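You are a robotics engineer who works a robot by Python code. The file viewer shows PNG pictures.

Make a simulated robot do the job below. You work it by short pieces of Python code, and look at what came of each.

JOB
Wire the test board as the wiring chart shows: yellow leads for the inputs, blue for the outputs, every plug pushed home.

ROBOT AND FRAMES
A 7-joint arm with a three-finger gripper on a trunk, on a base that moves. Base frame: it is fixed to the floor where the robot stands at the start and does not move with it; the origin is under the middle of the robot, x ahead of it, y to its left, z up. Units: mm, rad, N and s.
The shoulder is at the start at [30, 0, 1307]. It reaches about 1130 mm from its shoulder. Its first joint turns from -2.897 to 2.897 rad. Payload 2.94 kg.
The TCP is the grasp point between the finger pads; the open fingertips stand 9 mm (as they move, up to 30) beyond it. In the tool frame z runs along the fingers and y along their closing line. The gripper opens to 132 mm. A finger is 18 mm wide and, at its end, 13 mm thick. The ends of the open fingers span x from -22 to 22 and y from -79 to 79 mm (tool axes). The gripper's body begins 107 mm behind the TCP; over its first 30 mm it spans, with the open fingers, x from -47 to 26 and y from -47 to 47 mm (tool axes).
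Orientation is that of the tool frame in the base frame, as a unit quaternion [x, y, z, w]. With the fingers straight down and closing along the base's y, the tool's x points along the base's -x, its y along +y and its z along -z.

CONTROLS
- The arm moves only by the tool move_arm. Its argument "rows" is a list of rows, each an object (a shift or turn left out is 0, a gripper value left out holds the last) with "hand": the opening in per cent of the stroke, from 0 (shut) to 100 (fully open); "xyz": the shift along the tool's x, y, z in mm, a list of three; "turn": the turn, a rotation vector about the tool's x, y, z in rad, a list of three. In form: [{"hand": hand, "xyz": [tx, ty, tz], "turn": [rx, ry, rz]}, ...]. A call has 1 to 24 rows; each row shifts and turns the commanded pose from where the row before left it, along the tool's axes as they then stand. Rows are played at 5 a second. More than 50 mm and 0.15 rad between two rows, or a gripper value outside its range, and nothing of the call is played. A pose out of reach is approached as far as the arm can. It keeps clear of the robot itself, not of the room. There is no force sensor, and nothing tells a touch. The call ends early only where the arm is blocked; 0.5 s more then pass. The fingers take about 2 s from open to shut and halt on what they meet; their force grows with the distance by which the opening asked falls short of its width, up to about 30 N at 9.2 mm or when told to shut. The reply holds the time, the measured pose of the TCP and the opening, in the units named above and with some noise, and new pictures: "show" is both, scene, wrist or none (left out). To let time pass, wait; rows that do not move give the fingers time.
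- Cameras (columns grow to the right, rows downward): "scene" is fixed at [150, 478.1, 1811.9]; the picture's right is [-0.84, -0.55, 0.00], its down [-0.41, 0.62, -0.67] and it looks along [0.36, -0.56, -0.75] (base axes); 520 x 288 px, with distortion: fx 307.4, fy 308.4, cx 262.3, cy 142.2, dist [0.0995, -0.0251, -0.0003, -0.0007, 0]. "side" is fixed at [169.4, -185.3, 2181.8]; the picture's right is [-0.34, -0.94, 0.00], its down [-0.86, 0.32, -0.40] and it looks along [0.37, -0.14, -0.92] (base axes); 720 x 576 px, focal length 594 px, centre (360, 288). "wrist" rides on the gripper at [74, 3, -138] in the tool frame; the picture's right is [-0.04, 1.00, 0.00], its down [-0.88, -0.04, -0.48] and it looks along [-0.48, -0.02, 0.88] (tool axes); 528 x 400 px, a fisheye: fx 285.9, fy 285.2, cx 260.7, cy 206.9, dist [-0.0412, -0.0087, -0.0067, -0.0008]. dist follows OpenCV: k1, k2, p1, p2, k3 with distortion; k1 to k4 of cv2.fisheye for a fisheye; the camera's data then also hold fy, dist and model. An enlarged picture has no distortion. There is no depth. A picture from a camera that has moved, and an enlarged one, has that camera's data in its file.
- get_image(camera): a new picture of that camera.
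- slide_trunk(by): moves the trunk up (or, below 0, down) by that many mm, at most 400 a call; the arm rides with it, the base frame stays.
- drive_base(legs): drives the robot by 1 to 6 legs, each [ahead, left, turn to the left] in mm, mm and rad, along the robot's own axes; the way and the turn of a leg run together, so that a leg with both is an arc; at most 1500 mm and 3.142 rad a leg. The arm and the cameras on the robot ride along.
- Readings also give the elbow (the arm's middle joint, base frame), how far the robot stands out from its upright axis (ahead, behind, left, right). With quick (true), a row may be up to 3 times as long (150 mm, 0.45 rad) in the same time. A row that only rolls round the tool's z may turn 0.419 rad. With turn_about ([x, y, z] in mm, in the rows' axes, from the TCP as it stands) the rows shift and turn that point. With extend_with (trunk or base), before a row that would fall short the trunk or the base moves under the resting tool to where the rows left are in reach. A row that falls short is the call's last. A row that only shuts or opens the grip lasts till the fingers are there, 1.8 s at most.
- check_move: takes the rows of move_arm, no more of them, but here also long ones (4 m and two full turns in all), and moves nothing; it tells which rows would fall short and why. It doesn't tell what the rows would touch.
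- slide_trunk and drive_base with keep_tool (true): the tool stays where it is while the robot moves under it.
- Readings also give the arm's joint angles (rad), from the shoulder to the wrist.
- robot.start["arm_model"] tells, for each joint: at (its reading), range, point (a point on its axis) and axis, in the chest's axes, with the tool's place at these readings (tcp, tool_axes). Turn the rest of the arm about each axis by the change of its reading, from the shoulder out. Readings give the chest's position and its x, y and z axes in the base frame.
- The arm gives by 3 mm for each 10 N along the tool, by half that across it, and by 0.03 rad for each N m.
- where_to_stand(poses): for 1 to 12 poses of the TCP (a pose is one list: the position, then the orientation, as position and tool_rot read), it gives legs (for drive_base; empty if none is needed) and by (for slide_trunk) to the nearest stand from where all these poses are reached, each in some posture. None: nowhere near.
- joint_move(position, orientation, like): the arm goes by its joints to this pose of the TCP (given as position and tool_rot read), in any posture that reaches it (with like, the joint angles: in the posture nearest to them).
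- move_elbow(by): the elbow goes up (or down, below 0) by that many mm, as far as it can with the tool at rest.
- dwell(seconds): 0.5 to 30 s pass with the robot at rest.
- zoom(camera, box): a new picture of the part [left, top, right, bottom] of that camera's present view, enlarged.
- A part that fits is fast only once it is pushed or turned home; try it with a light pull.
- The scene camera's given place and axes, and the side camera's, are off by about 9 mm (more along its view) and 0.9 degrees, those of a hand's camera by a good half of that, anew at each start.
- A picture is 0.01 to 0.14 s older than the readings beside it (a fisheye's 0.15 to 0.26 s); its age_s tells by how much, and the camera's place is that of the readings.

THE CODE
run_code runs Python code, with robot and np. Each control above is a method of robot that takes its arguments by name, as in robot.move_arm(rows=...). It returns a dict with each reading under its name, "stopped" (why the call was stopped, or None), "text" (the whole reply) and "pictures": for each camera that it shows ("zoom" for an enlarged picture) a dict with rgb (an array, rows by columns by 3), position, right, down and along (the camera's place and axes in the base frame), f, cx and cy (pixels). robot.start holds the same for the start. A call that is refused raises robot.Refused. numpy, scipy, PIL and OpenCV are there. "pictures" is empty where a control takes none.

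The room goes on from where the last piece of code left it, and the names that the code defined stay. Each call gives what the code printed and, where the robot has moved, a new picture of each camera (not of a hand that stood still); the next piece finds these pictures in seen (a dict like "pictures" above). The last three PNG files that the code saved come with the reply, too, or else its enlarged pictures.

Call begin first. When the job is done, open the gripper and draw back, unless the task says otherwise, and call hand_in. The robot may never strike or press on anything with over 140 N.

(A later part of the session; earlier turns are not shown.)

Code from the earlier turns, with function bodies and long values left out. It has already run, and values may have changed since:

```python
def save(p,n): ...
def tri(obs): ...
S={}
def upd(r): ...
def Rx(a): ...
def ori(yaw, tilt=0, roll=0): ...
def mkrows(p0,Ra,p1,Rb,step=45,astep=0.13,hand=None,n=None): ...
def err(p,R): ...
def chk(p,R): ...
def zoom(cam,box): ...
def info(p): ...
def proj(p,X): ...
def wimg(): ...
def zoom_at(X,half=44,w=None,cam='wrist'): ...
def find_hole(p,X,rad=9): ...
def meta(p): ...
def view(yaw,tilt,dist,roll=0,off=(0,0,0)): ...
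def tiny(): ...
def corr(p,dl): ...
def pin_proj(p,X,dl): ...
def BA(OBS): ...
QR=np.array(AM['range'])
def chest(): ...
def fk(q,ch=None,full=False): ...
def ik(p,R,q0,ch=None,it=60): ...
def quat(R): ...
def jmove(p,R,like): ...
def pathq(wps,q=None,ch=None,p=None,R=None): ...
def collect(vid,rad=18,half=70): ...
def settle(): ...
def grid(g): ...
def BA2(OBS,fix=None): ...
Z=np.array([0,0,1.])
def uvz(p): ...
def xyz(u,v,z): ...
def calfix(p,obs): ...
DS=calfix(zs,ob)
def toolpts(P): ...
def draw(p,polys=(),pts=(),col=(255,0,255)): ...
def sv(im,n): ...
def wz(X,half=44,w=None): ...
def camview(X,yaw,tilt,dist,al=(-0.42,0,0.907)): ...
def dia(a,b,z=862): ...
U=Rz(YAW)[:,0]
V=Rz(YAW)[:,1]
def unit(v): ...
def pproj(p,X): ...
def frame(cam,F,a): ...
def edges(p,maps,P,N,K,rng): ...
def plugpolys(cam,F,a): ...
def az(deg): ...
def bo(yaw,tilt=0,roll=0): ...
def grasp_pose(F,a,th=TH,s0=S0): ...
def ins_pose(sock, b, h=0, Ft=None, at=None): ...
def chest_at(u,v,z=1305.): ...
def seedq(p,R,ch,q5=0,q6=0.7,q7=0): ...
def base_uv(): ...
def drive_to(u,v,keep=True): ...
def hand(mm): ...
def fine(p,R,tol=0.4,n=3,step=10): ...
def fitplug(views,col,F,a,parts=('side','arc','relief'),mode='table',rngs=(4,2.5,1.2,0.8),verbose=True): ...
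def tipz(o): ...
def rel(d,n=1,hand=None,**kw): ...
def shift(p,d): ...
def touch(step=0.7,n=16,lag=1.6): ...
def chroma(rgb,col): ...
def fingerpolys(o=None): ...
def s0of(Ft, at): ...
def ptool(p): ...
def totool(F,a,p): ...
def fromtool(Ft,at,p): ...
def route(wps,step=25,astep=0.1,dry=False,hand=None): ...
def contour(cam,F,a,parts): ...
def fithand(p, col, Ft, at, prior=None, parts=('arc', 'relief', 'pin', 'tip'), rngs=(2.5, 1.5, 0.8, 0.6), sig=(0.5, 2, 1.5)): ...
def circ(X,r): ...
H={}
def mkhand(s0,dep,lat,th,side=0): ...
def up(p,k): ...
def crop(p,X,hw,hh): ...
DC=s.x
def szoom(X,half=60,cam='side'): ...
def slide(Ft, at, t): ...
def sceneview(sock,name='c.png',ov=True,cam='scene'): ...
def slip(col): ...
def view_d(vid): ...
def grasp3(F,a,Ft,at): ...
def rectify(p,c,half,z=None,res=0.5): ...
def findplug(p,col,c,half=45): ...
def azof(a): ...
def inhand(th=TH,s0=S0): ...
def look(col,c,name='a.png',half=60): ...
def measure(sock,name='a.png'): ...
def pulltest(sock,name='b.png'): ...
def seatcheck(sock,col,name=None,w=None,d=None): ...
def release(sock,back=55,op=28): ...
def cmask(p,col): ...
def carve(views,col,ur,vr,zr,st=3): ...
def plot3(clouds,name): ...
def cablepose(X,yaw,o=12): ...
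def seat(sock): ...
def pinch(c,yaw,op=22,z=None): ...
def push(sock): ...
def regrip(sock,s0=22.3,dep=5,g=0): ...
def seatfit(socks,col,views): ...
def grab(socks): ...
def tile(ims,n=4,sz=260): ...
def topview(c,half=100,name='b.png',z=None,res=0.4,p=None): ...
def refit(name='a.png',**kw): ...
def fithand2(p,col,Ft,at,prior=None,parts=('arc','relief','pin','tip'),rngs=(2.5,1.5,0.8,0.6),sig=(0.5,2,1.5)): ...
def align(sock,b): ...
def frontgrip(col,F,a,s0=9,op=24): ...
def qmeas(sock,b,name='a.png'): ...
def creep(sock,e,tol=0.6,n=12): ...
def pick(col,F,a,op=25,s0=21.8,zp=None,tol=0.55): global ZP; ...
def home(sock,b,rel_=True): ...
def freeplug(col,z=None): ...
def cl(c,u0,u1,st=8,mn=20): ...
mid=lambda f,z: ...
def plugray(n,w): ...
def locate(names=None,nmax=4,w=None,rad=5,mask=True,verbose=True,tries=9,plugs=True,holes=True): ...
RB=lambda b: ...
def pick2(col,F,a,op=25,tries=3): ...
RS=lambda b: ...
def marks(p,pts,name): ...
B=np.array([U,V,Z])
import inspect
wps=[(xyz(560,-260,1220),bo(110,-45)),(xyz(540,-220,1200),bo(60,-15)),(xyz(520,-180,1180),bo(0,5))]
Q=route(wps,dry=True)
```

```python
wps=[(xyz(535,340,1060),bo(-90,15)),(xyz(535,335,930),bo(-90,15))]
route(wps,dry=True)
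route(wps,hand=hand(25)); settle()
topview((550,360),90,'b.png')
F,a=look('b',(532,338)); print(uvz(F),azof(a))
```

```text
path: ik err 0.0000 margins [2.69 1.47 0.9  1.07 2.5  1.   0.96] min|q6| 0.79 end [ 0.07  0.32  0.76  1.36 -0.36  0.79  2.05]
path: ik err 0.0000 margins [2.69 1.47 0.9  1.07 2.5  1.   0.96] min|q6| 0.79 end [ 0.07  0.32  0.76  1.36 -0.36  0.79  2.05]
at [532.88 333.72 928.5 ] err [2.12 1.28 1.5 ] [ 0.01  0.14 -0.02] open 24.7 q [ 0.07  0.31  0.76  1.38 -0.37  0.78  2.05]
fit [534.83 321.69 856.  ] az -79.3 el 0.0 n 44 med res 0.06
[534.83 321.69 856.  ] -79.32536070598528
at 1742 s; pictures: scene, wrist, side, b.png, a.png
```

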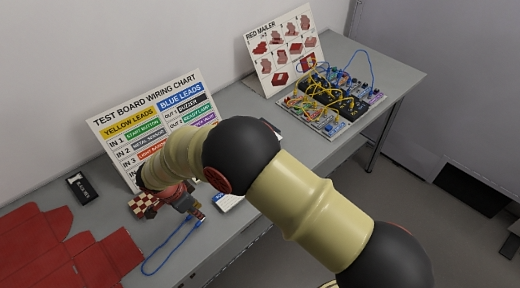

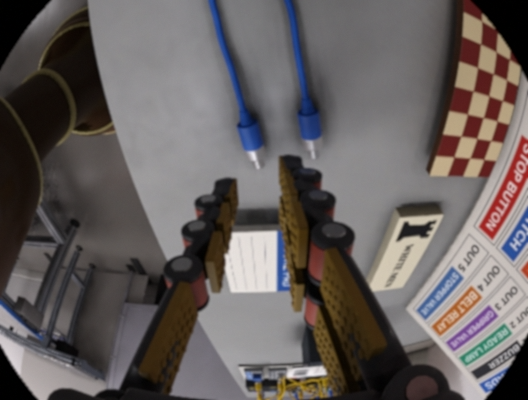

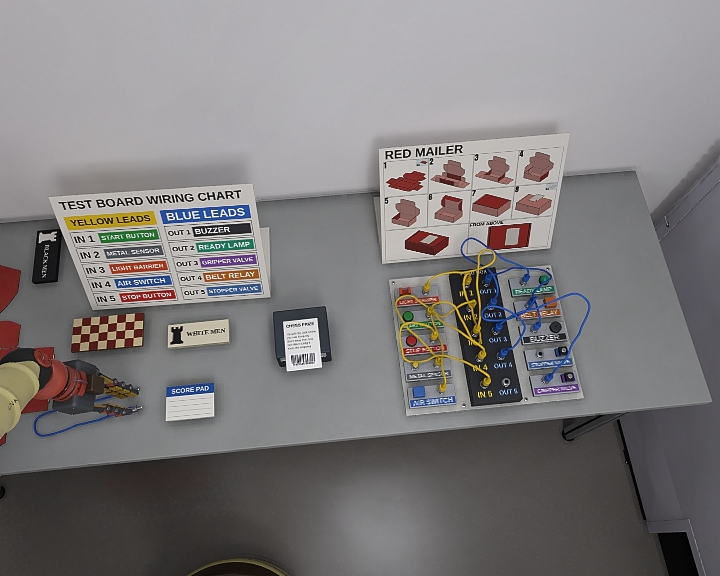

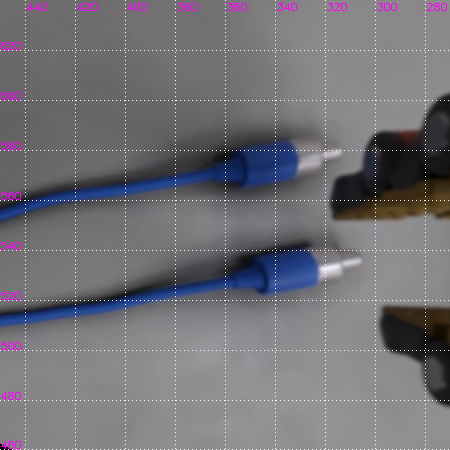

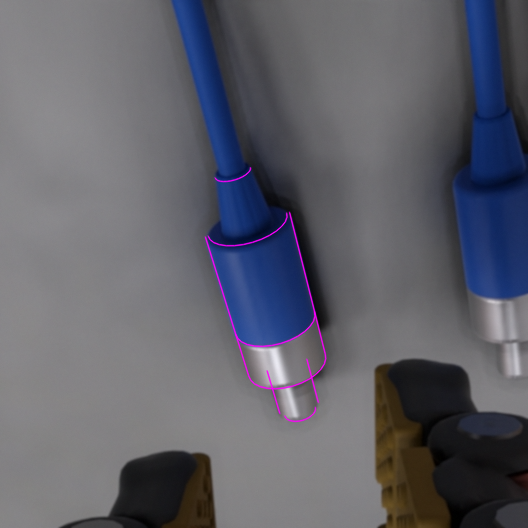

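```python
ok=pick2('b',F,a,op=24); print(ok)
```

```text
path: ik err 0.0000 margins [2.81 1.75 0.88 1.16 2.45 1.27 1.01] min|q6| 0.70 end [ 0.03  0.31  0.78  1.4  -0.41  0.7   1.94]
at [527.79 351.41 913.8 ] err [-0.11  0.12 -0.19] [-0.05 -0.04 -0.07] open 24.7 q [ 0.03  0.3   0.78  1.41 -0.41  0.71  1.94]
before closing [21.31  1.9  -1.46] z 883.6
hand: s0,depth,lat [20.29  3.49 -0.48] theta 15.6 side -0.1 score 0.61 open 14.9
fit [532.13 323.14 856.  ] az -79.4 el 0.0 n 44 med res 0.05
path: ik err 0.0000 margins [2.83 1.76 0.87 1.16 2.45 1.3  1.05] min|q6| 0.70 end [ 0.03  0.3   0.79  1.4  -0.41  0.7   1.95]
at [526.21 351.94 913.2 ] err [-1.21  1.05  0.41] [-0.13 -0.11 -0.12] open 23.6 q [ 0.03  0.29  0.79  1.41 -0.41  0.7   1.95]
before closing [20.19  1.9  -0.07] z 882.2
before closing [21.02  1.9   1.23] z 884.4
hand: s0,depth,lat [20.77  3.49 -0.19] theta 15.6 side 0.4 score 0.55 open 14.7
fit [532.76 322.6  856.  ] az -78.3 el 0.0 n 44 med res 0.06
path: ik err 0.0000 margins [2.83 1.76 0.87 1.16 2.45 1.31 1.07] min|q6| 0.70 end [ 0.03  0.3   0.79  1.41 -0.41  0.7   1.93]
at [525.05 352.06 914.2 ] err [ 0.01  0.24 -0.59] [-0.05 -0.14  0.18] open 23.6 q [ 0.03  0.29  0.79  1.42 -0.41  0.7   1.93]
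before closing [20.76  1.9  -0.25] z 884.0
before closing [21.35  1.91  0.39] z 882.9
hand: s0,depth,lat [20.74  3.49 -0.48] theta 15.7 side 0.6 score 0.64 open 14.6
False
at 1775 s; pictures: scene, wrist, side, a.png, b.png
```

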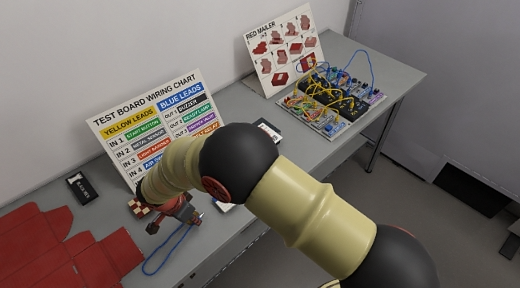

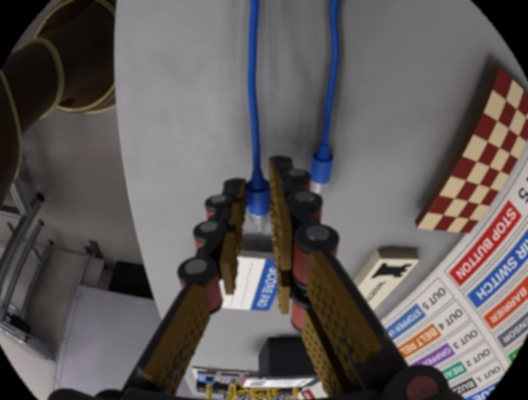

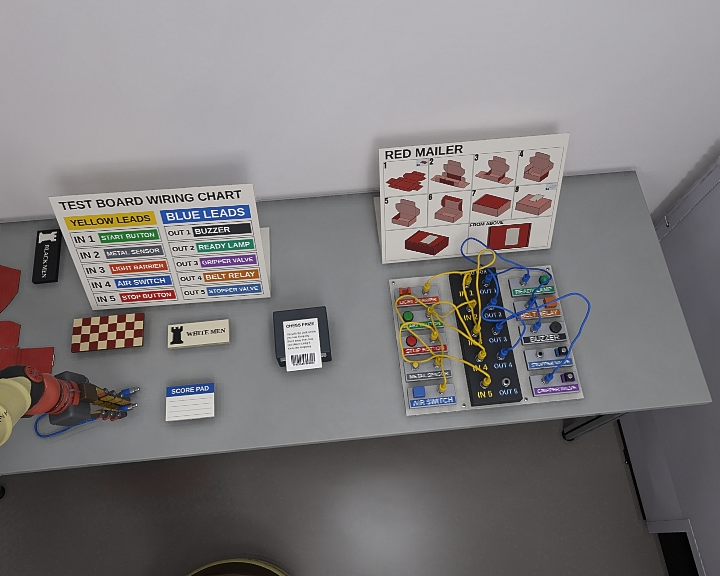

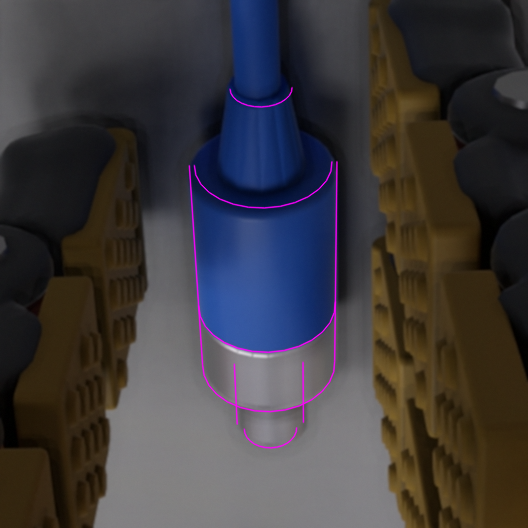

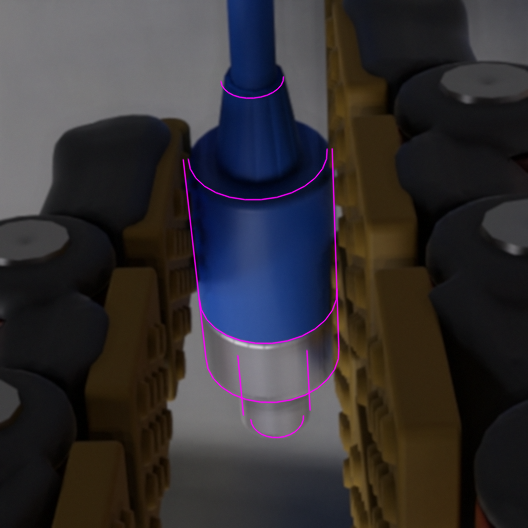

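```python
rel(-Z*29.5,3); settle(); upd(robot.move_arm(rows=[{'hand':hand(24)}])); rel(Z*30,3); settle()
F,a=look('b',uvz(F-a*16)[:2])
pick('b',F,a,op=24,s0=22.7,tol=0.6)
```

```text
fit [533.02 320.15 856.  ] az -77.5 el 0.0 n 44 med res 0.05
path: ik err 0.0001 margins [2.83 1.76 0.87 1.16 2.45 1.32 1.08] min|q6| 0.69 end [ 0.03  0.29  0.79  1.41 -0.41  0.69  1.92]
at [524.25 350.31 913.  ] err [0.45 0.41 0.61] [-0.13 -0.05 -0.21] open 23.6 q [ 0.03  0.28  0.79  1.42 -0.41  0.69  1.92]
before closing [22.13  1.9  -0.71] z 884.3
hand: s0,depth,lat [22.19  3.49 -0.38] theta 15.1 side -0.3 score 0.63 open 14.2
at 1786 s; pictures: scene, wrist, side, a.png, b.png
```

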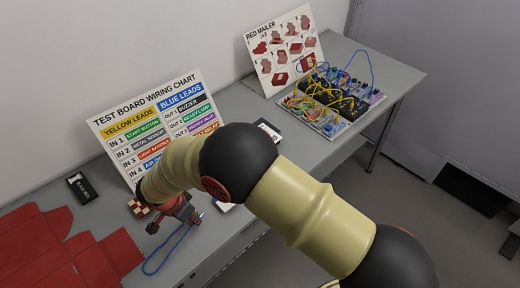

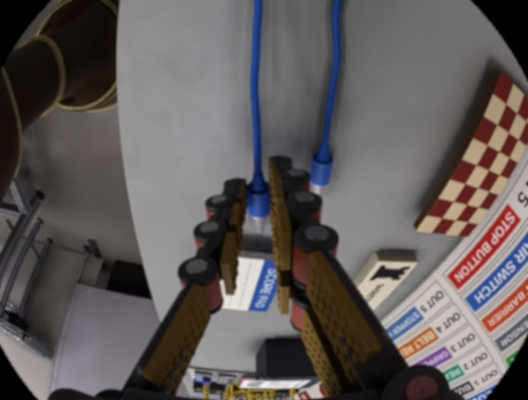

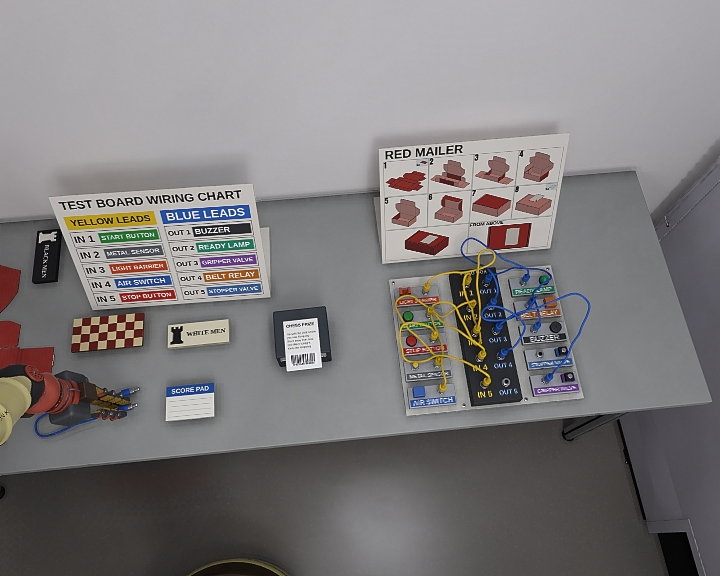

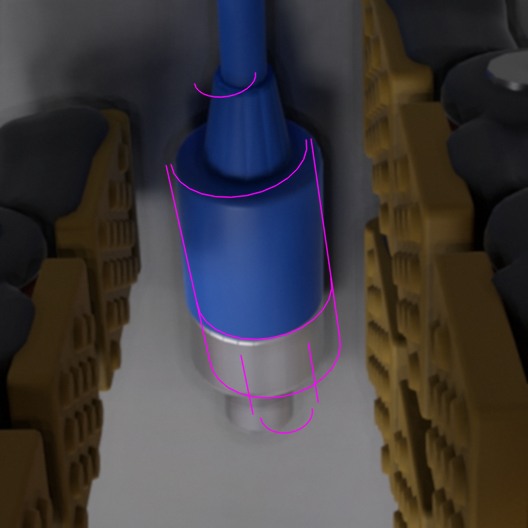

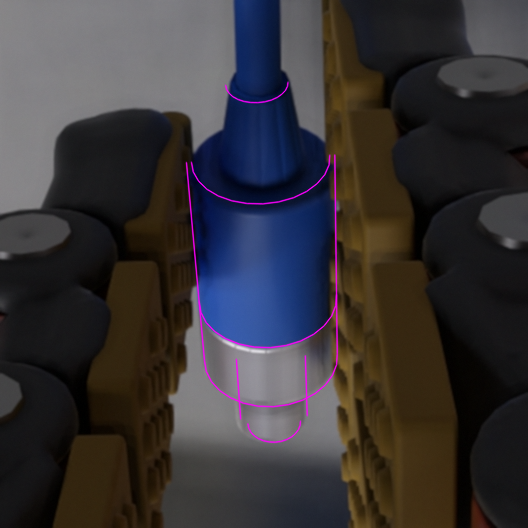

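```python
wps=[(xyz(535,370,1030),bo(-80,5)),(xyz(550,370,1170),bo(-85,-30)),(xyz(560,330,1290),bo(-90,-60)),(xyz(560,310,1360),bo(-92,-75))]
Q=route(wps,dry=True); print(Q[::2].round(2))
```

```text
path: ik err 0.0000 margins [2.21 1.62 0.91 1.13 1.67 0.24 1.18] min|q6| 0.74 end [0.65 0.26 0.46 1.25 1.19 1.77 1.08]
[[ 0.05  0.25  0.74  1.43 -0.3   0.74  1.82  0.  ]
 [ 0.08  0.19  0.66  1.43 -0.11  0.87  1.66  0.  ]
 [ 0.17  0.17  0.61  1.42  0.11  0.94  1.46  0.  ]
 [ 0.25  0.16  0.58  1.39  0.31  1.05  1.31  0.  ]
 [ 0.32  0.17  0.55  1.36  0.48  1.17  1.21  0.  ]
 [ 0.4   0.18  0.53  1.33  0.63  1.29  1.13  0.  ]
 [ 0.48  0.2   0.51  1.3   0.77  1.42  1.08  0.  ]
 [ 0.55  0.22  0.49  1.28  0.91  1.55  1.06  0.  ]
 [ 0.6   0.25  0.48  1.26  1.05  1.66  1.06  0.  ]
 [ 0.65  0.26  0.46  1.25  1.19  1.77  1.08  0.  ]]
at 1786 s; pictures: none, as the robot has not moved
```

```python
route(wps[:2],step=18,astep=0.08); settle()
save(szoom(xyz(560,400,950),130,'scene'),'a.png')
```

```text
path: ik err 0.0000 margins [2.51 1.62 0.92 1.13 2.31 0.77 1.18] min|q6| 0.74 end [0.35 0.17 0.54 1.34 0.55 1.23 1.17]
at [ 551.88  370.39 1170.3 ] err [-1.88 -0.39 -0.3 ] [-0.02 -0.15 -0.15] open 14.2 q [0.35 0.17 0.54 1.34 0.55 1.24 1.18]
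at 1792 s; pictures: scene, wrist, side, a.png
```

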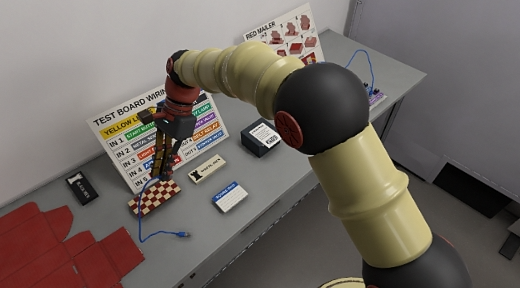

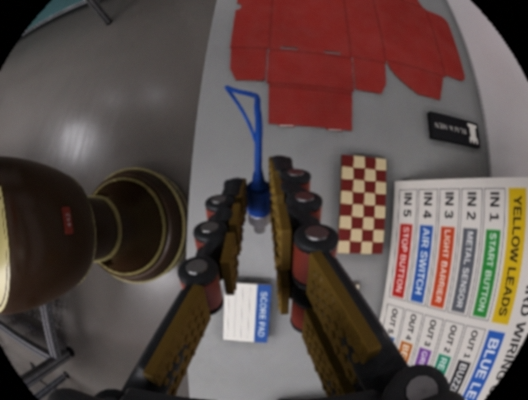

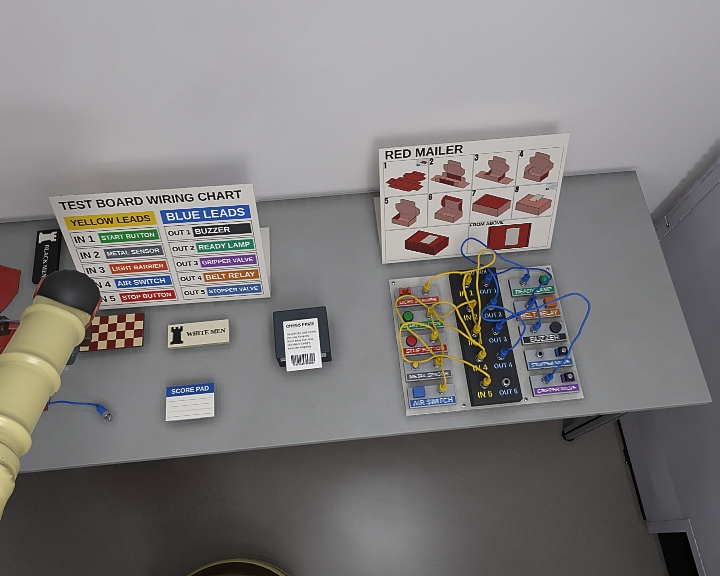

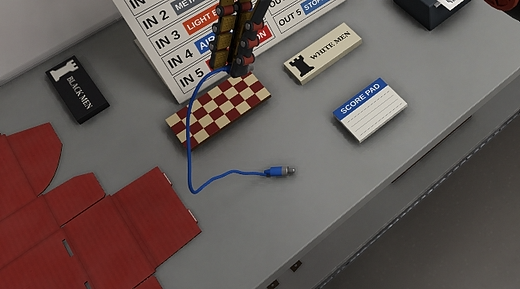

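```python
route(wps[2:],step=15,astep=0.07); settle(); upd(robot.dwell(seconds=2))
save(szoom(xyz(560,380,1100),150,'scene'),'a.png')
refit('b.png')
```

```text
path: ik err 0.0000 margins [2.21 1.65 0.91 1.22 1.67 0.24 1.86] min|q6| 1.30 end [0.65 0.26 0.46 1.25 1.19 1.77 1.08]
at [ 557.37  309.48 1360.4 ] err [ 2.63  0.52 -0.4 ] [-0.25  0.07 -0.07] open 14.2 q [0.65 0.25 0.46 1.27 1.19 1.77 1.08]
hand: s0,depth,lat [22.17  3.49 -0.25] theta 14.7 side -1.6 score 0.63 open 14.2
at 1800 s; pictures: scene, wrist, side, a.png, b.png
```

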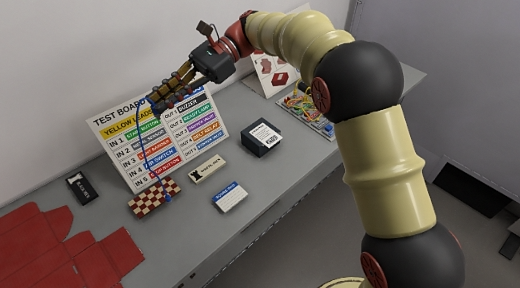

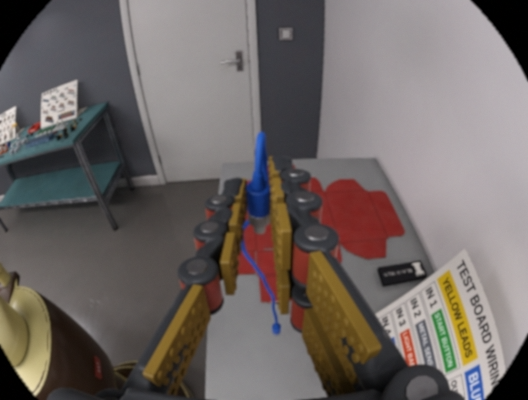

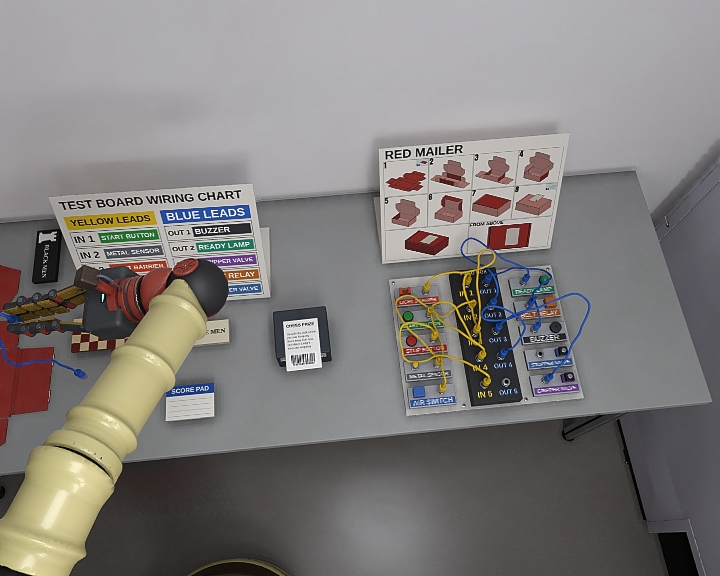

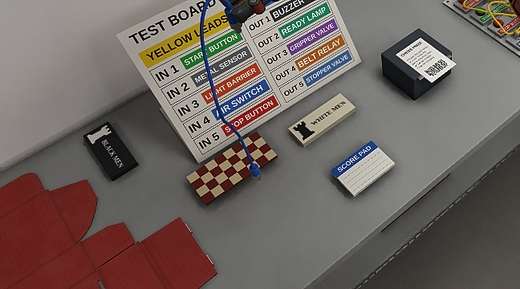

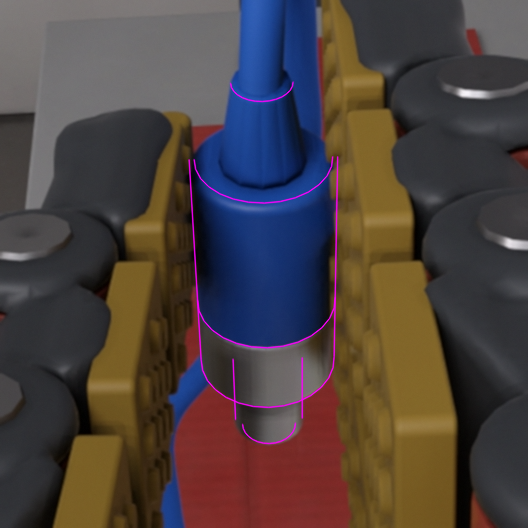

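```python
sdp=corr(seen['side'],DS); scp=corr(seen['scene'],DC)
try: print(tri([(sdp,(80,374)),(scp,(167,198))]))
except Exception as ex: print(ex)
upd(robot.slide_trunk(by=180)); print(uvz(S['p']),S['r']['trunk travel left (down, up)'])
wps=[(xyz(600,290,1540),bo(-125,-75)),(xyz(640,240,1540),bo(-160,-75))]
Q=route(wps,dry=True); print(Q[::2].round(2))
```

```text
(array([ 654.06,  234.4 , 1014.09]), [2.280953624379069, 2.280953624378999])
[ 558.12  308.12 1540.  ] [-441.0, 99.0]
path: ik err 0.0000 margins [2.18 1.24 0.91 0.85 1.   0.3  1.88] min|q6| 0.65 end [ 0.57 -0.22  0.61  1.72  1.86  0.65  1.02]
[[ 0.66  0.22  0.46  1.32  1.22  1.7   1.09  0.  ]
 [ 0.68  0.14  0.48  1.4   1.28  1.56  1.1   0.  ]
 [ 0.68  0.06  0.51  1.48  1.36  1.42  1.11  0.  ]
 [ 0.67 -0.01  0.53  1.55  1.44  1.26  1.12  0.  ]
 [ 0.66 -0.08  0.55  1.62  1.53  1.1   1.11  0.  ]
 [ 0.64 -0.14  0.57  1.67  1.64  0.93  1.1   0.  ]
 [ 0.59 -0.2   0.59  1.71  1.77  0.75  1.06  0.  ]]
at 1804 s; pictures: scene, wrist, side
```

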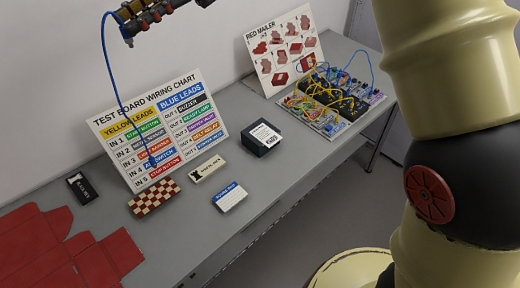

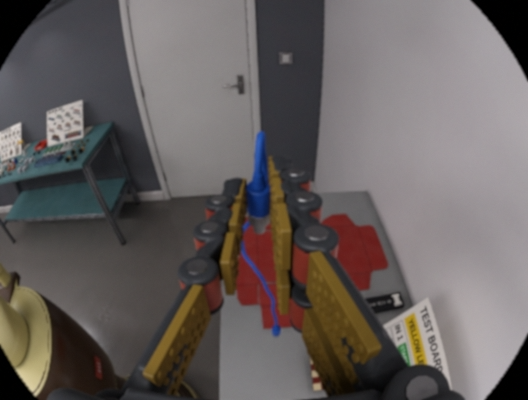

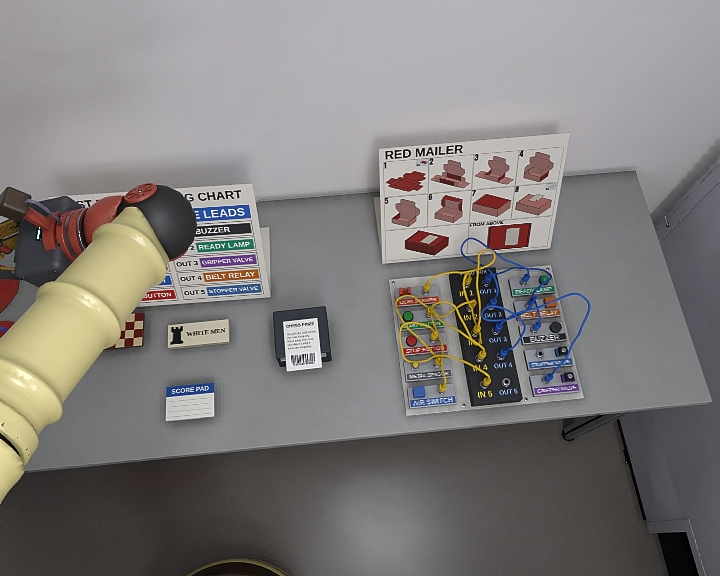

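```python
print(uvz(np.array([654.06,234.4,1014.09])))
route(wps,step=15,astep=0.06); settle()
drive_to(-40,-300,keep=False)
print(S['r']['stopped'],S['r']['robot x, y, heading'])
```

```text
[ 576.7   387.49 1014.09]
path: ik err 0.0000 margins [2.18 1.24 0.91 0.85 1.   0.3  1.88] min|q6| 0.65 end [ 0.57 -0.22  0.61  1.72  1.86  0.65  1.02]
at [ 639.01  241.92 1540.9 ] err [ 0.99 -1.92 -0.9 ] [ 0.53 -0.11 -0.14] open 14.2 q [ 0.56 -0.22  0.6   1.72  1.85  0.65  1.02]
base [ -39.94 -289.3 ] tool [ 665.81 -317.25 1539.8 ] [ 0.56 -0.22  0.6   1.72  1.85  0.65  1.02]
None [-109.6, -270.7, 0.025]
at 1814 s; pictures: scene, wrist, side
```

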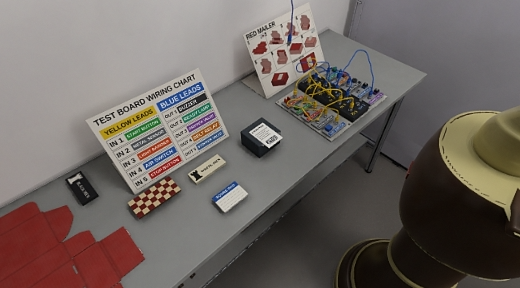

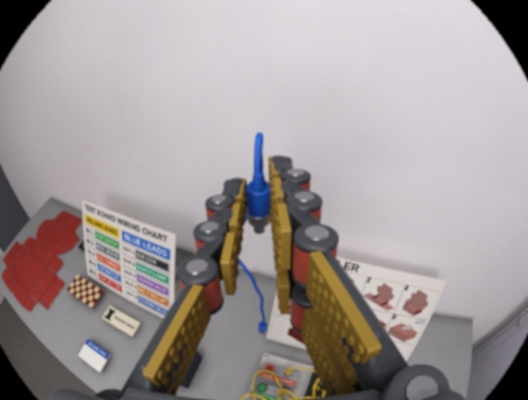

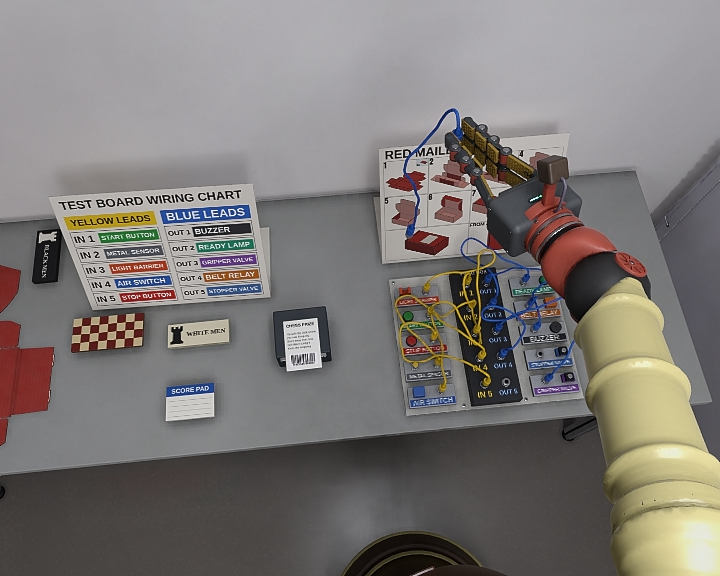

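```python
print(S['r']['stands out'], uvz(np.array(S['r']['elbow'])))
drive_to(-10,-735,keep=False)
print(S['r']['stopped'],S['r']['robot x, y, heading'],S['r']['stands out'], uvz(np.array(S['r']['elbow'])))
```

```text
[709.0, 294.0, 275.0, 306.0] [  56.28 -303.56 1785.7 ]
base [ -11.86 -727.78] tool [ 694.94 -757.02 1539.6 ] [ 0.56 -0.22  0.6   1.72  1.85  0.65  1.02]
None [-189.8, -702.7, 0.026] [709.0, 285.0, 272.0, 308.0] [  85.28 -739.54 1784.5 ]
at 1820 s; pictures: scene, wrist, side
```

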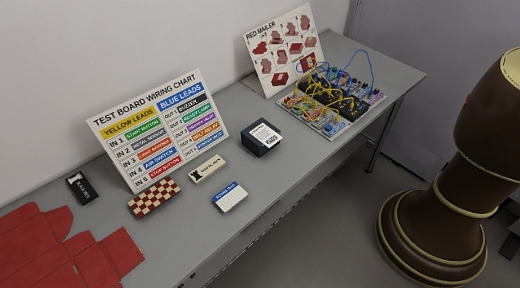

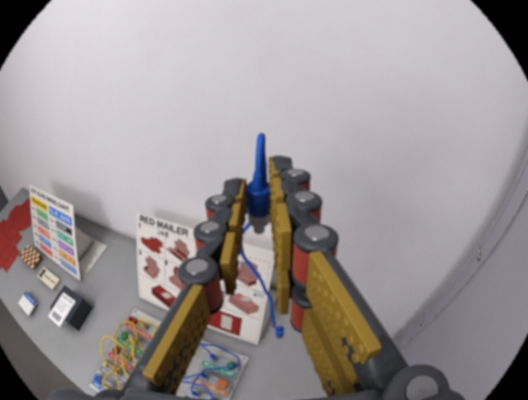

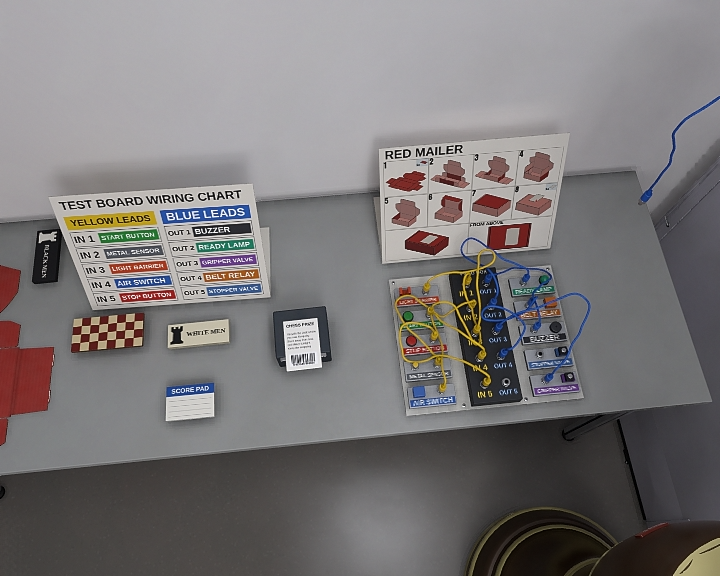

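```python
route([(xyz(700,-860,1540),bo(-160,-75))],step=12); upd(robot.slide_trunk(by=-180)); settle()
print(uvz(S['p']),S['r']['stands out'])
p1,R1=ins_pose('stopper',88,21,H['Ft'],H['at']); p0,R0=ins_pose('stopper',88,0,H['Ft'],H['at']); print(uvz(p1))
wps=[(xyz(700,-860,1215),bo(-160,-75)),(xyz(660,-835,1110),bo(-140,-75)),(xyz(610,-790,1010),bo(-115,-75)),(xyz(570,-735,945),bo(-92,-75)),(p1,R1),(p0,R0)]
Q=route(wps,dry=True); print(Q[::2].round(2))
refit('b.png')
```

```text
path: ik err 0.0000 margins [2.1  1.29 1.01 0.88 1.06 1.2  1.91] min|q6| 0.70 end [ 0.76 -0.09  0.56  1.62  1.71  0.81  1.09]
at [ 702.06 -859.49 1541.5 ] err [-2.06 -0.51 -1.5 ] [0.21 0.29 0.07] open 14.2 q [ 0.76 -0.1   0.56  1.63  1.71  0.81  1.09]
[ 701.75 -859.47 1361.2 ] [686.0, 285.0, 272.0, 406.0]
[ 560.77 -609.88  930.19]
path: ik err 0.5243 margins [2.12 0.69 0.   0.44 0.   0.51 0.  ] min|q6| 0.05 end [0.55 0.39 1.49 0.65 1.24 1.49 0.56]
[[ 0.74 -0.12  0.6   1.64  1.82  0.77  1.06  0.  ]
 [ 0.7  -0.17  0.68  1.67  2.07  0.72  0.96  0.  ]
 [ 0.65 -0.22  0.76  1.69  2.35  0.69  0.85  0.  ]
 [ 0.59 -0.26  0.83  1.7   2.64  0.67  0.73  0.  ]
 [ 0.53 -0.66  1.48  1.27  2.86  0.47  0.71  0.  ]
 [ 0.54 -0.77  1.66  1.14  2.86  0.4   0.83  0.1 ]
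 [ 0.55 -0.77  1.66  1.14  2.86  0.37  0.95  0.2 ]
 [ 0.56 -0.77  1.66  1.13  2.86  0.32  1.08  0.3 ]
 [ 0.57 -0.77  1.66  1.12  2.86  0.24  1.22  0.4 ]
 [ 0.57 -0.77  1.66  1.08  2.86  0.14  1.37  0.49]
 [ 0.18 -0.49  1.66  0.82  1.53 -0.88  3.    0.08]
 [ 0.16 -0.41  1.66  0.69  1.68 -0.97  3.    0.08]
 [ 0.15 -0.32  1.66  0.55  1.81 -1.06  3.    0.09]
 [ 0.16 -0.35  1.66  0.62  1.87 -1.    3.    0.14]
 [ 0.19 -0.49  1.66  0.87  1.83 -0.77  3.    0.21]
 [ 0.23 -0.59  1.66  1.07  1.76 -0.56  3.    0.27]
 [ 0.27 -0.66  1.66  1.21  1.68 -0.36  3.    0.33]
 [ 0.31 -0.7   1.66  1.31  1.59 -0.19  3.    0.39]
 [ 0.33 -0.72  1.66  1.37  1.51 -0.05  3.    0.43]
 [ 0.43 -0.37  1.66  1.54  2.86  0.92  1.45  0.01]
 [ 0.48 -0.28  1.66  1.51  2.7   1.04  1.42  0.  ]
 [ 0.52 -0.2   1.66  1.47  2.57  1.15  1.33  0.  ]
 [ 0.57 -0.12  1.66  1.4   2.43  1.24  1.25  0.  ]
 [ 0.61 -0.05  1.66  1.33  2.29  1.31  1.16  0.  ]
 [ 0.64  0.01  1.66  1.25  2.15  1.36  1.09  0.  ]
 [ 0.66  0.07  1.66  1.16  2.02  1.4   1.02  0.  ]
 [ 0.66  0.12  1.65  1.08  1.9   1.43  0.95  0.  ]
 [ 0.67  0.17  1.63  1.    1.78  1.45  0.89  0.  ]
 [ 0.66  0.22  1.61  0.93  1.67  1.47  0.83  0.  ]
 [ 0.64  0.26  1.59  0.86  1.57  1.48  0.77  0.  ]
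 [ 0.62  0.29  1.56  0.8   1.47  1.49  0.72  0.  ]
 [ 0.6   0.31  1.54  0.75  1.37  1.5   0.66  0.  ]
 [ 0.57  0.33  1.51  0.7   1.28  1.5   0.61  0.  ]
 [ 0.55  0.39  1.49  0.65  1.24  1.49  0.56  0.  ]]
hand: s0,depth,lat [22.07  3.49 -0.19] theta 14.5 side -2.1 score 0.72 open 14.2
at 1830 s; pictures: scene, wrist, side, b.png
```

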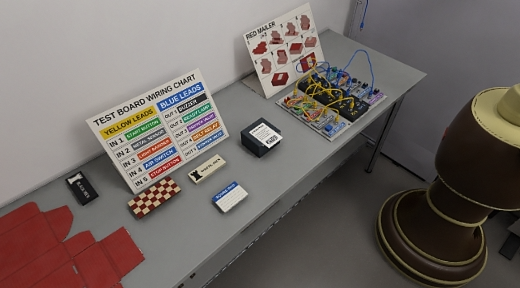

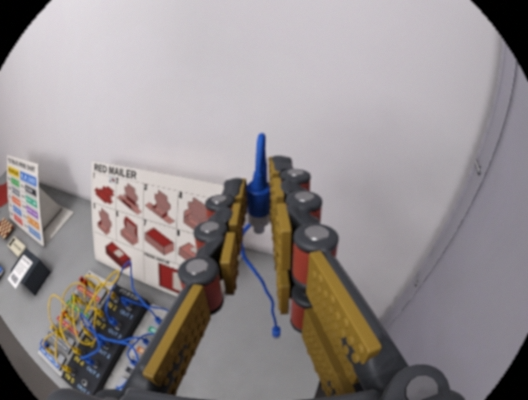

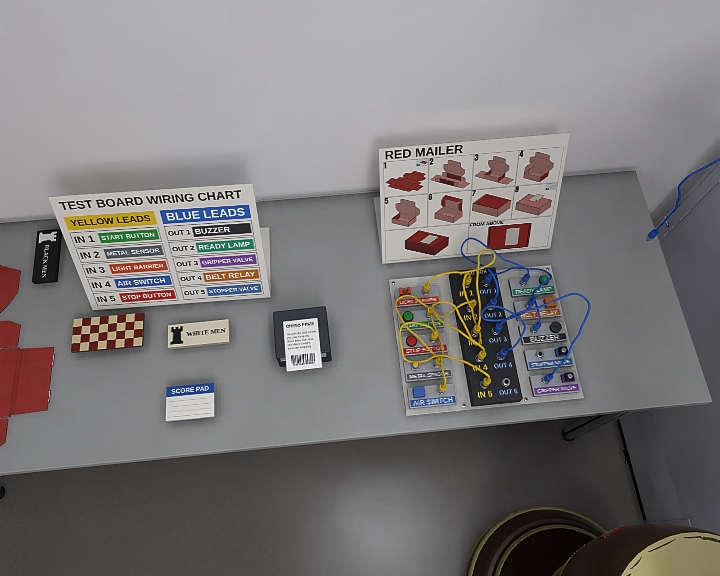

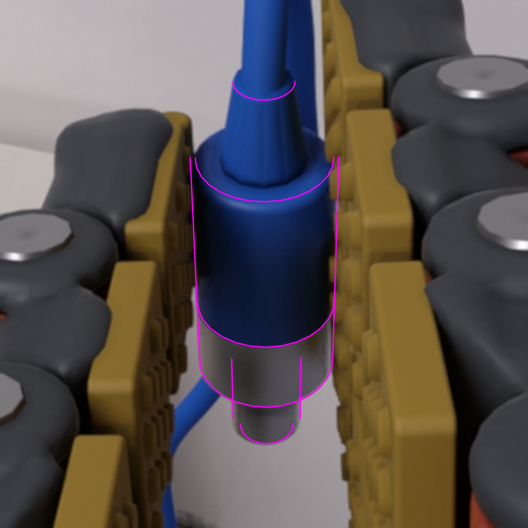

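```python
wps=[(xyz(700,-840,1330),bo(-138,-75)),(xyz(700,-835,1215),bo(-135,-75)),(xyz(660,-810,1110),bo(-122,-75)),(xyz(610,-775,1010),bo(-105,-75)),(xyz(570,-735,945),bo(-92,-75)),(p1,R1),(p0,R0)]
Q=route(wps,dry=True); print(Q[::2].round(2))
```

```text
path: ik err 0.3924 margins [2.12 0.62 0.   0.61 0.   0.51 0.  ] min|q6| 0.02 end [0.55 0.39 1.49 0.65 1.24 1.49 0.56]
[[ 0.74 -0.12  0.59  1.63  1.8   0.78  1.1   0.  ]
 [ 0.71 -0.16  0.63  1.67  1.98  0.72  1.08  0.  ]
 [ 0.67 -0.21  0.68  1.7   2.19  0.66  1.04  0.  ]
 [ 0.62 -0.25  0.73  1.71  2.42  0.6   0.99  0.  ]
 [ 0.56 -0.29  0.77  1.71  2.68  0.54  0.91  0.  ]
 [ 0.5  -0.7   1.43  1.25  2.86  0.3   0.91  0.  ]
 [ 0.49 -0.84  1.66  1.05  2.86  0.15  1.05  0.07]
 [ 0.49 -0.84  1.66  1.03  2.86  0.08  1.19  0.14]
 [ 0.32 -0.76  1.59  1.07  1.26 -0.38  2.99  0.  ]
 [ 0.28 -0.68  1.5   1.09  1.43 -0.49  2.98  0.  ]
 [ 0.24 -0.61  1.43  1.08  1.58 -0.59  2.99  0.  ]
 [ 0.21 -0.54  1.38  1.05  1.73 -0.68  3.    0.  ]
 [ 0.22 -0.63  1.66  0.9   1.72 -0.63  3.    0.04]
 [ 0.25 -0.64  1.66  1.    1.7  -0.5   3.    0.13]
 [ 0.29 -0.69  1.66  1.15  1.64 -0.32  3.    0.23]
 [ 0.34 -0.73  1.66  1.29  1.54 -0.11  3.    0.34]
 [ 0.44 -0.43  1.66  1.52  2.86  0.86  1.47  0.02]
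 [ 0.48 -0.28  1.66  1.51  2.7   1.04  1.42  0.  ]
 [ 0.52 -0.2   1.66  1.47  2.57  1.15  1.33  0.  ]
 [ 0.57 -0.12  1.66  1.4   2.43  1.24  1.25  0.  ]
 [ 0.61 -0.05  1.66  1.33  2.29  1.31  1.16  0.  ]
 [ 0.64  0.01  1.66  1.25  2.15  1.36  1.09  0.  ]
 [ 0.66  0.07  1.66  1.16  2.02  1.4   1.02  0.  ]
 [ 0.66  0.12  1.65  1.08  1.9   1.43  0.95  0.  ]
 [ 0.67  0.17  1.63  1.    1.78  1.45  0.89  0.  ]
 [ 0.66  0.22  1.61  0.93  1.67  1.47  0.83  0.  ]
 [ 0.64  0.26  1.59  0.86  1.57  1.48  0.77  0.  ]
 [ 0.62  0.29  1.56  0.8   1.47  1.49  0.72  0.  ]
 [ 0.6   0.31  1.54  0.75  1.37  1.5   0.66  0.  ]
 [ 0.57  0.33  1.51  0.7   1.28  1.5   0.61  0.  ]
 [ 0.55  0.39  1.49  0.65  1.24  1.49  0.56  0.  ]]
at 1830 s; pictures: none, as the robot has not moved
```

```python
print(QR)
print(robot.start['arm_model'])
print(S['r']['chest position'],uvz(np.array(S['r']['elbow'])))
rows=[];p,R=S['p'],S['R']
for pa,Ra in wps: rows+=mkrows(p,R,pa,Ra,2000,3,None); p,R=pa,Ra
print(robot.check_move(rows=rows)['text'])
```

```text
[[-2.86  2.86]
 [-1.47  2.06]
 [-0.45  1.66]
 [ 0.03  2.57]
 [-2.86  2.86]
 [-2.01  2.01]
 [-3.    3.  ]]
{'at': [1.13953, -0.10158, 0.53425, 2.12145, 0.0007, 0.58713, -1.14022], 'range': [[-2.86234, 2.86234], [-1.46608, 2.05949], [-0.45379, 1.65806], [0.03491, 2.56563], [-2.86234, 2.86234], [-2.00713, 2.00713], [-3.00197, 3.00197]], 'point': [[28.3, 1.4, -176.9], [28.0, 1.6, 1.1], [18.2, 22.5, 223.5], [72.8, -96.7, 409.3], [118.0, -194.7, 322.6], [183.4, -336.4, 89.3], [183.6, -336.5, 19.3]], 'axis': [[0.0015, -0.0013, -1.0], [0.9084, 0.418, 0.0009], [0.9084, 0.418, 0.0009], [0.9084, 0.418, 0.0009], [0.233, -0.5047, -0.8313], [0.9087, 0.4175, 0.0012], [0.0021, -0.0015, -1.0]], 'slides': [False, False, False, False, False, False, False], 'tcp': [184.0, -336.8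, -178.7], 'tool_axes': [[-1.0, -0.0001, -0.0021], [-0.0001, 1.0, -0.0015], [0.0021, -0.0015, -1.0]]}
[-188.3, -703.3, 1194.7] [ 118.93 -771.89 1601.7 ]
would fall short: row 1, 2, 3, 4, 5 (row 1: joint 3, 5 at its end (1 is at the shoulder); short by 20.0 mm and 0.908 rad; another posture of the arm reaches the last pose; with extend_with the robot looks for a place from which the rows are in reach)
at 1830 s; pictures: scene, wrist, side
```

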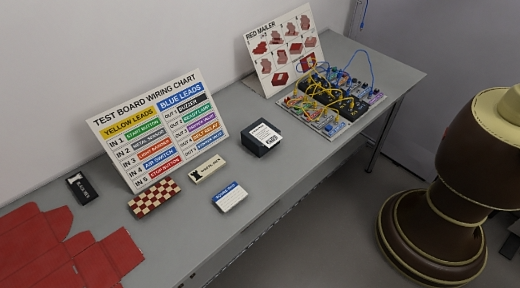

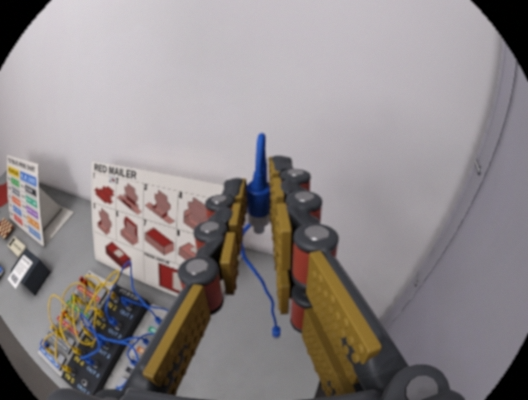

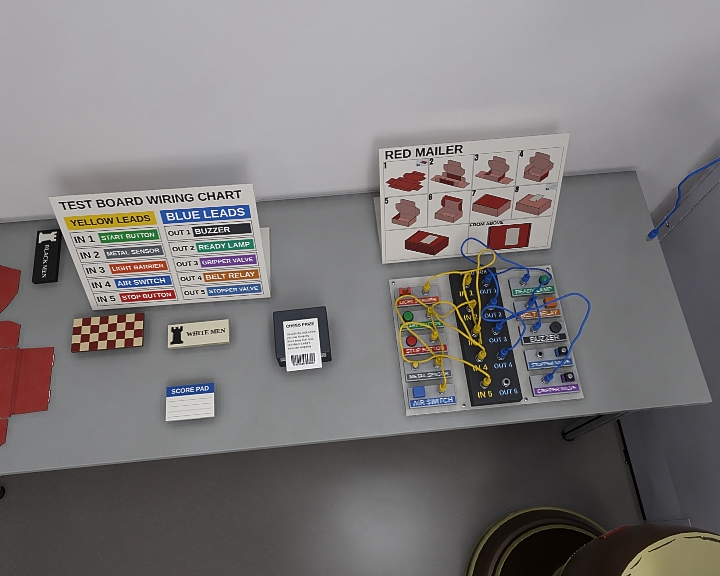

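```python
import types,dis
mine={'B','X','Q','R','p','d','a','a_','b_','c_','e','r','F','ok','rows','sdp','scp','p1','R1','p0','R0','fn','nm','pa','Ra','wps'}
def gl(code):
    s={i.argval for i in dis.get_instructions(code) if i.opname=='LOAD_GLOBAL'}
    for c in code.co_consts:
        if isinstance(c,types.CodeType): s|=gl(c)
    return s
for k_,v_ in list(globals().items()):
    if isinstance(v_,types.FunctionType) and v_.__globals__ is globals():
        u_=gl(v_.__code__)&mine
        if u_: print(k_,u_)
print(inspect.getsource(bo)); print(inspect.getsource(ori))
```

```text
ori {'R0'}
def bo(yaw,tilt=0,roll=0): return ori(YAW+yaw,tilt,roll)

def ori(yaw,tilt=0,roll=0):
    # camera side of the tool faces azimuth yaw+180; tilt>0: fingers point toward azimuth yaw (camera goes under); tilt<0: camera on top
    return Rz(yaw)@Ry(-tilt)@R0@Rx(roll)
at 1830 s; pictures: none, as the robot has not moved
```

```python
R0=np.diag([-1.,1.,-1.])
for t_ in ((0,15),(120,-75),(-160,-75)):
    R_=bo(*t_); print(t_,'x',B@R_[:,0],'z',B@R_[:,2])
print('now x',B@S['R'][:,0],'z',B@S['R'][:,2])
pA,RA=ins_pose('stopper',88,21,H['Ft'],H['at']); pB,RB=ins_pose('stopper',88,0,H['Ft'],H['at']); print(uvz(pA))
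wps=[(xyz(700,-860,1215),bo(-160,-75)),(xyz(660,-835,1110),bo(-140,-75)),(xyz(610,-790,1010),bo(-115,-75)),(xyz(570,-735,945),bo(-92,-75)),(pA,RA),(pB,RB)]
Q=route(wps,dry=True); print(Q[::2].round(2))
for q_ in Q[::3]:
    pts=fk(q_[:7],None,True)[2]; print([uvz(x).round(0) for x in pts[[3,5,6]]])
```

```text
(0, 15) x [-0.97  0.   -0.26] z [ 0.26  0.   -0.97]
(120, -75) x [ 0.13 -0.22  0.97] z [ 0.48 -0.84 -0.26]
(-160, -75) x [0.24 0.09 0.97] z [ 0.91  0.33 -0.26]
now x [0.24 0.09 0.97] z [ 0.91  0.33 -0.26]
[ 560.65 -609.91  929.97]
path: ik err 0.0000 margins [2.01 1.38 0.77 0.94 0.9  0.46 2.  ] min|q6| 0.82 end [0.55 0.64 0.89 1.22 1.26 1.42 0.34]
[[ 0.76 -0.08  0.62  1.62  1.78  0.82  1.    0.  ]
 [ 0.76 -0.05  0.73  1.62  1.9   0.85  0.81  0.  ]
 [ 0.78  0.03  0.79  1.6   1.89  0.97  0.71  0.  ]
 [ 0.83  0.14  0.82  1.54  1.74  1.12  0.66  0.  ]
 [ 0.85  0.25  0.83  1.47  1.6   1.24  0.61  0.  ]
 [ 0.85  0.36  0.83  1.4   1.46  1.33  0.57  0.  ]
 [ 0.84  0.47  0.83  1.31  1.33  1.41  0.53  0.  ]
 [ 0.81  0.56  0.81  1.25  1.22  1.47  0.51  0.  ]
 [ 0.77  0.64  0.8   1.18  1.12  1.52  0.48  0.  ]
 [ 0.7   0.65  0.82  1.18  1.11  1.52  0.44  0.  ]
 [ 0.6   0.61  0.86  1.23  1.21  1.46  0.39  0.  ]
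 [ 0.55  0.64  0.89  1.22  1.26  1.42  0.34  0.  ]]
[array([ 134., -779., 1589.]), array([ 458., -949., 1394.]), array([ 522., -925., 1376.])]
[array([ 176., -802., 1553.]), array([ 457., -948., 1284.]), array([ 520., -925., 1266.])]
[array([ 219., -843., 1512.]), array([ 458., -990., 1206.]), array([ 513., -951., 1187.])]
[array([ 258., -875., 1465.]), array([  474., -1015.,  1139.]), array([ 517., -964., 1121.])]
[array([ 294., -894., 1415.]), array([  501., -1025.,  1079.]), array([ 529., -963., 1061.])]
[array([ 324., -892., 1377.]), array([  536., -1011.,  1040.]), array([ 549., -945., 1022.])]
[array([ 347., -867., 1354.]), array([ 558., -963., 1010.]), array([ 561., -895.,  992.])]
[array([ 355., -814., 1360.]), array([ 549., -869.,  997.]), array([ 552., -801.,  980.])]
at 1830 s; pictures: none, as the robot has not moved
```

```python
route([(xyz(700,-850,1215),bo(-160,-75)),(xyz(665,-830,1120),bo(-142,-75))],step=14,astep=0.06); settle()
save(szoom(xyz(700,-780,900),130,'side'),'a.png')
```

```text
path: ik err 0.0000 margins [2.04 1.38 0.83 0.93 0.89 0.86 2.  ] min|q6| 0.81 end [0.82 0.17 0.83 1.53 1.71 1.15 0.63]
at [ 664.49 -830.83 1119.1 ] err [0.51 0.83 0.9 ] [ 0.1  -0.09  0.02] open 14.2 q [0.83 0.15 0.83 1.54 1.71 1.15 0.63]
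at 1835 s; pictures: scene, wrist, side, a.png
```

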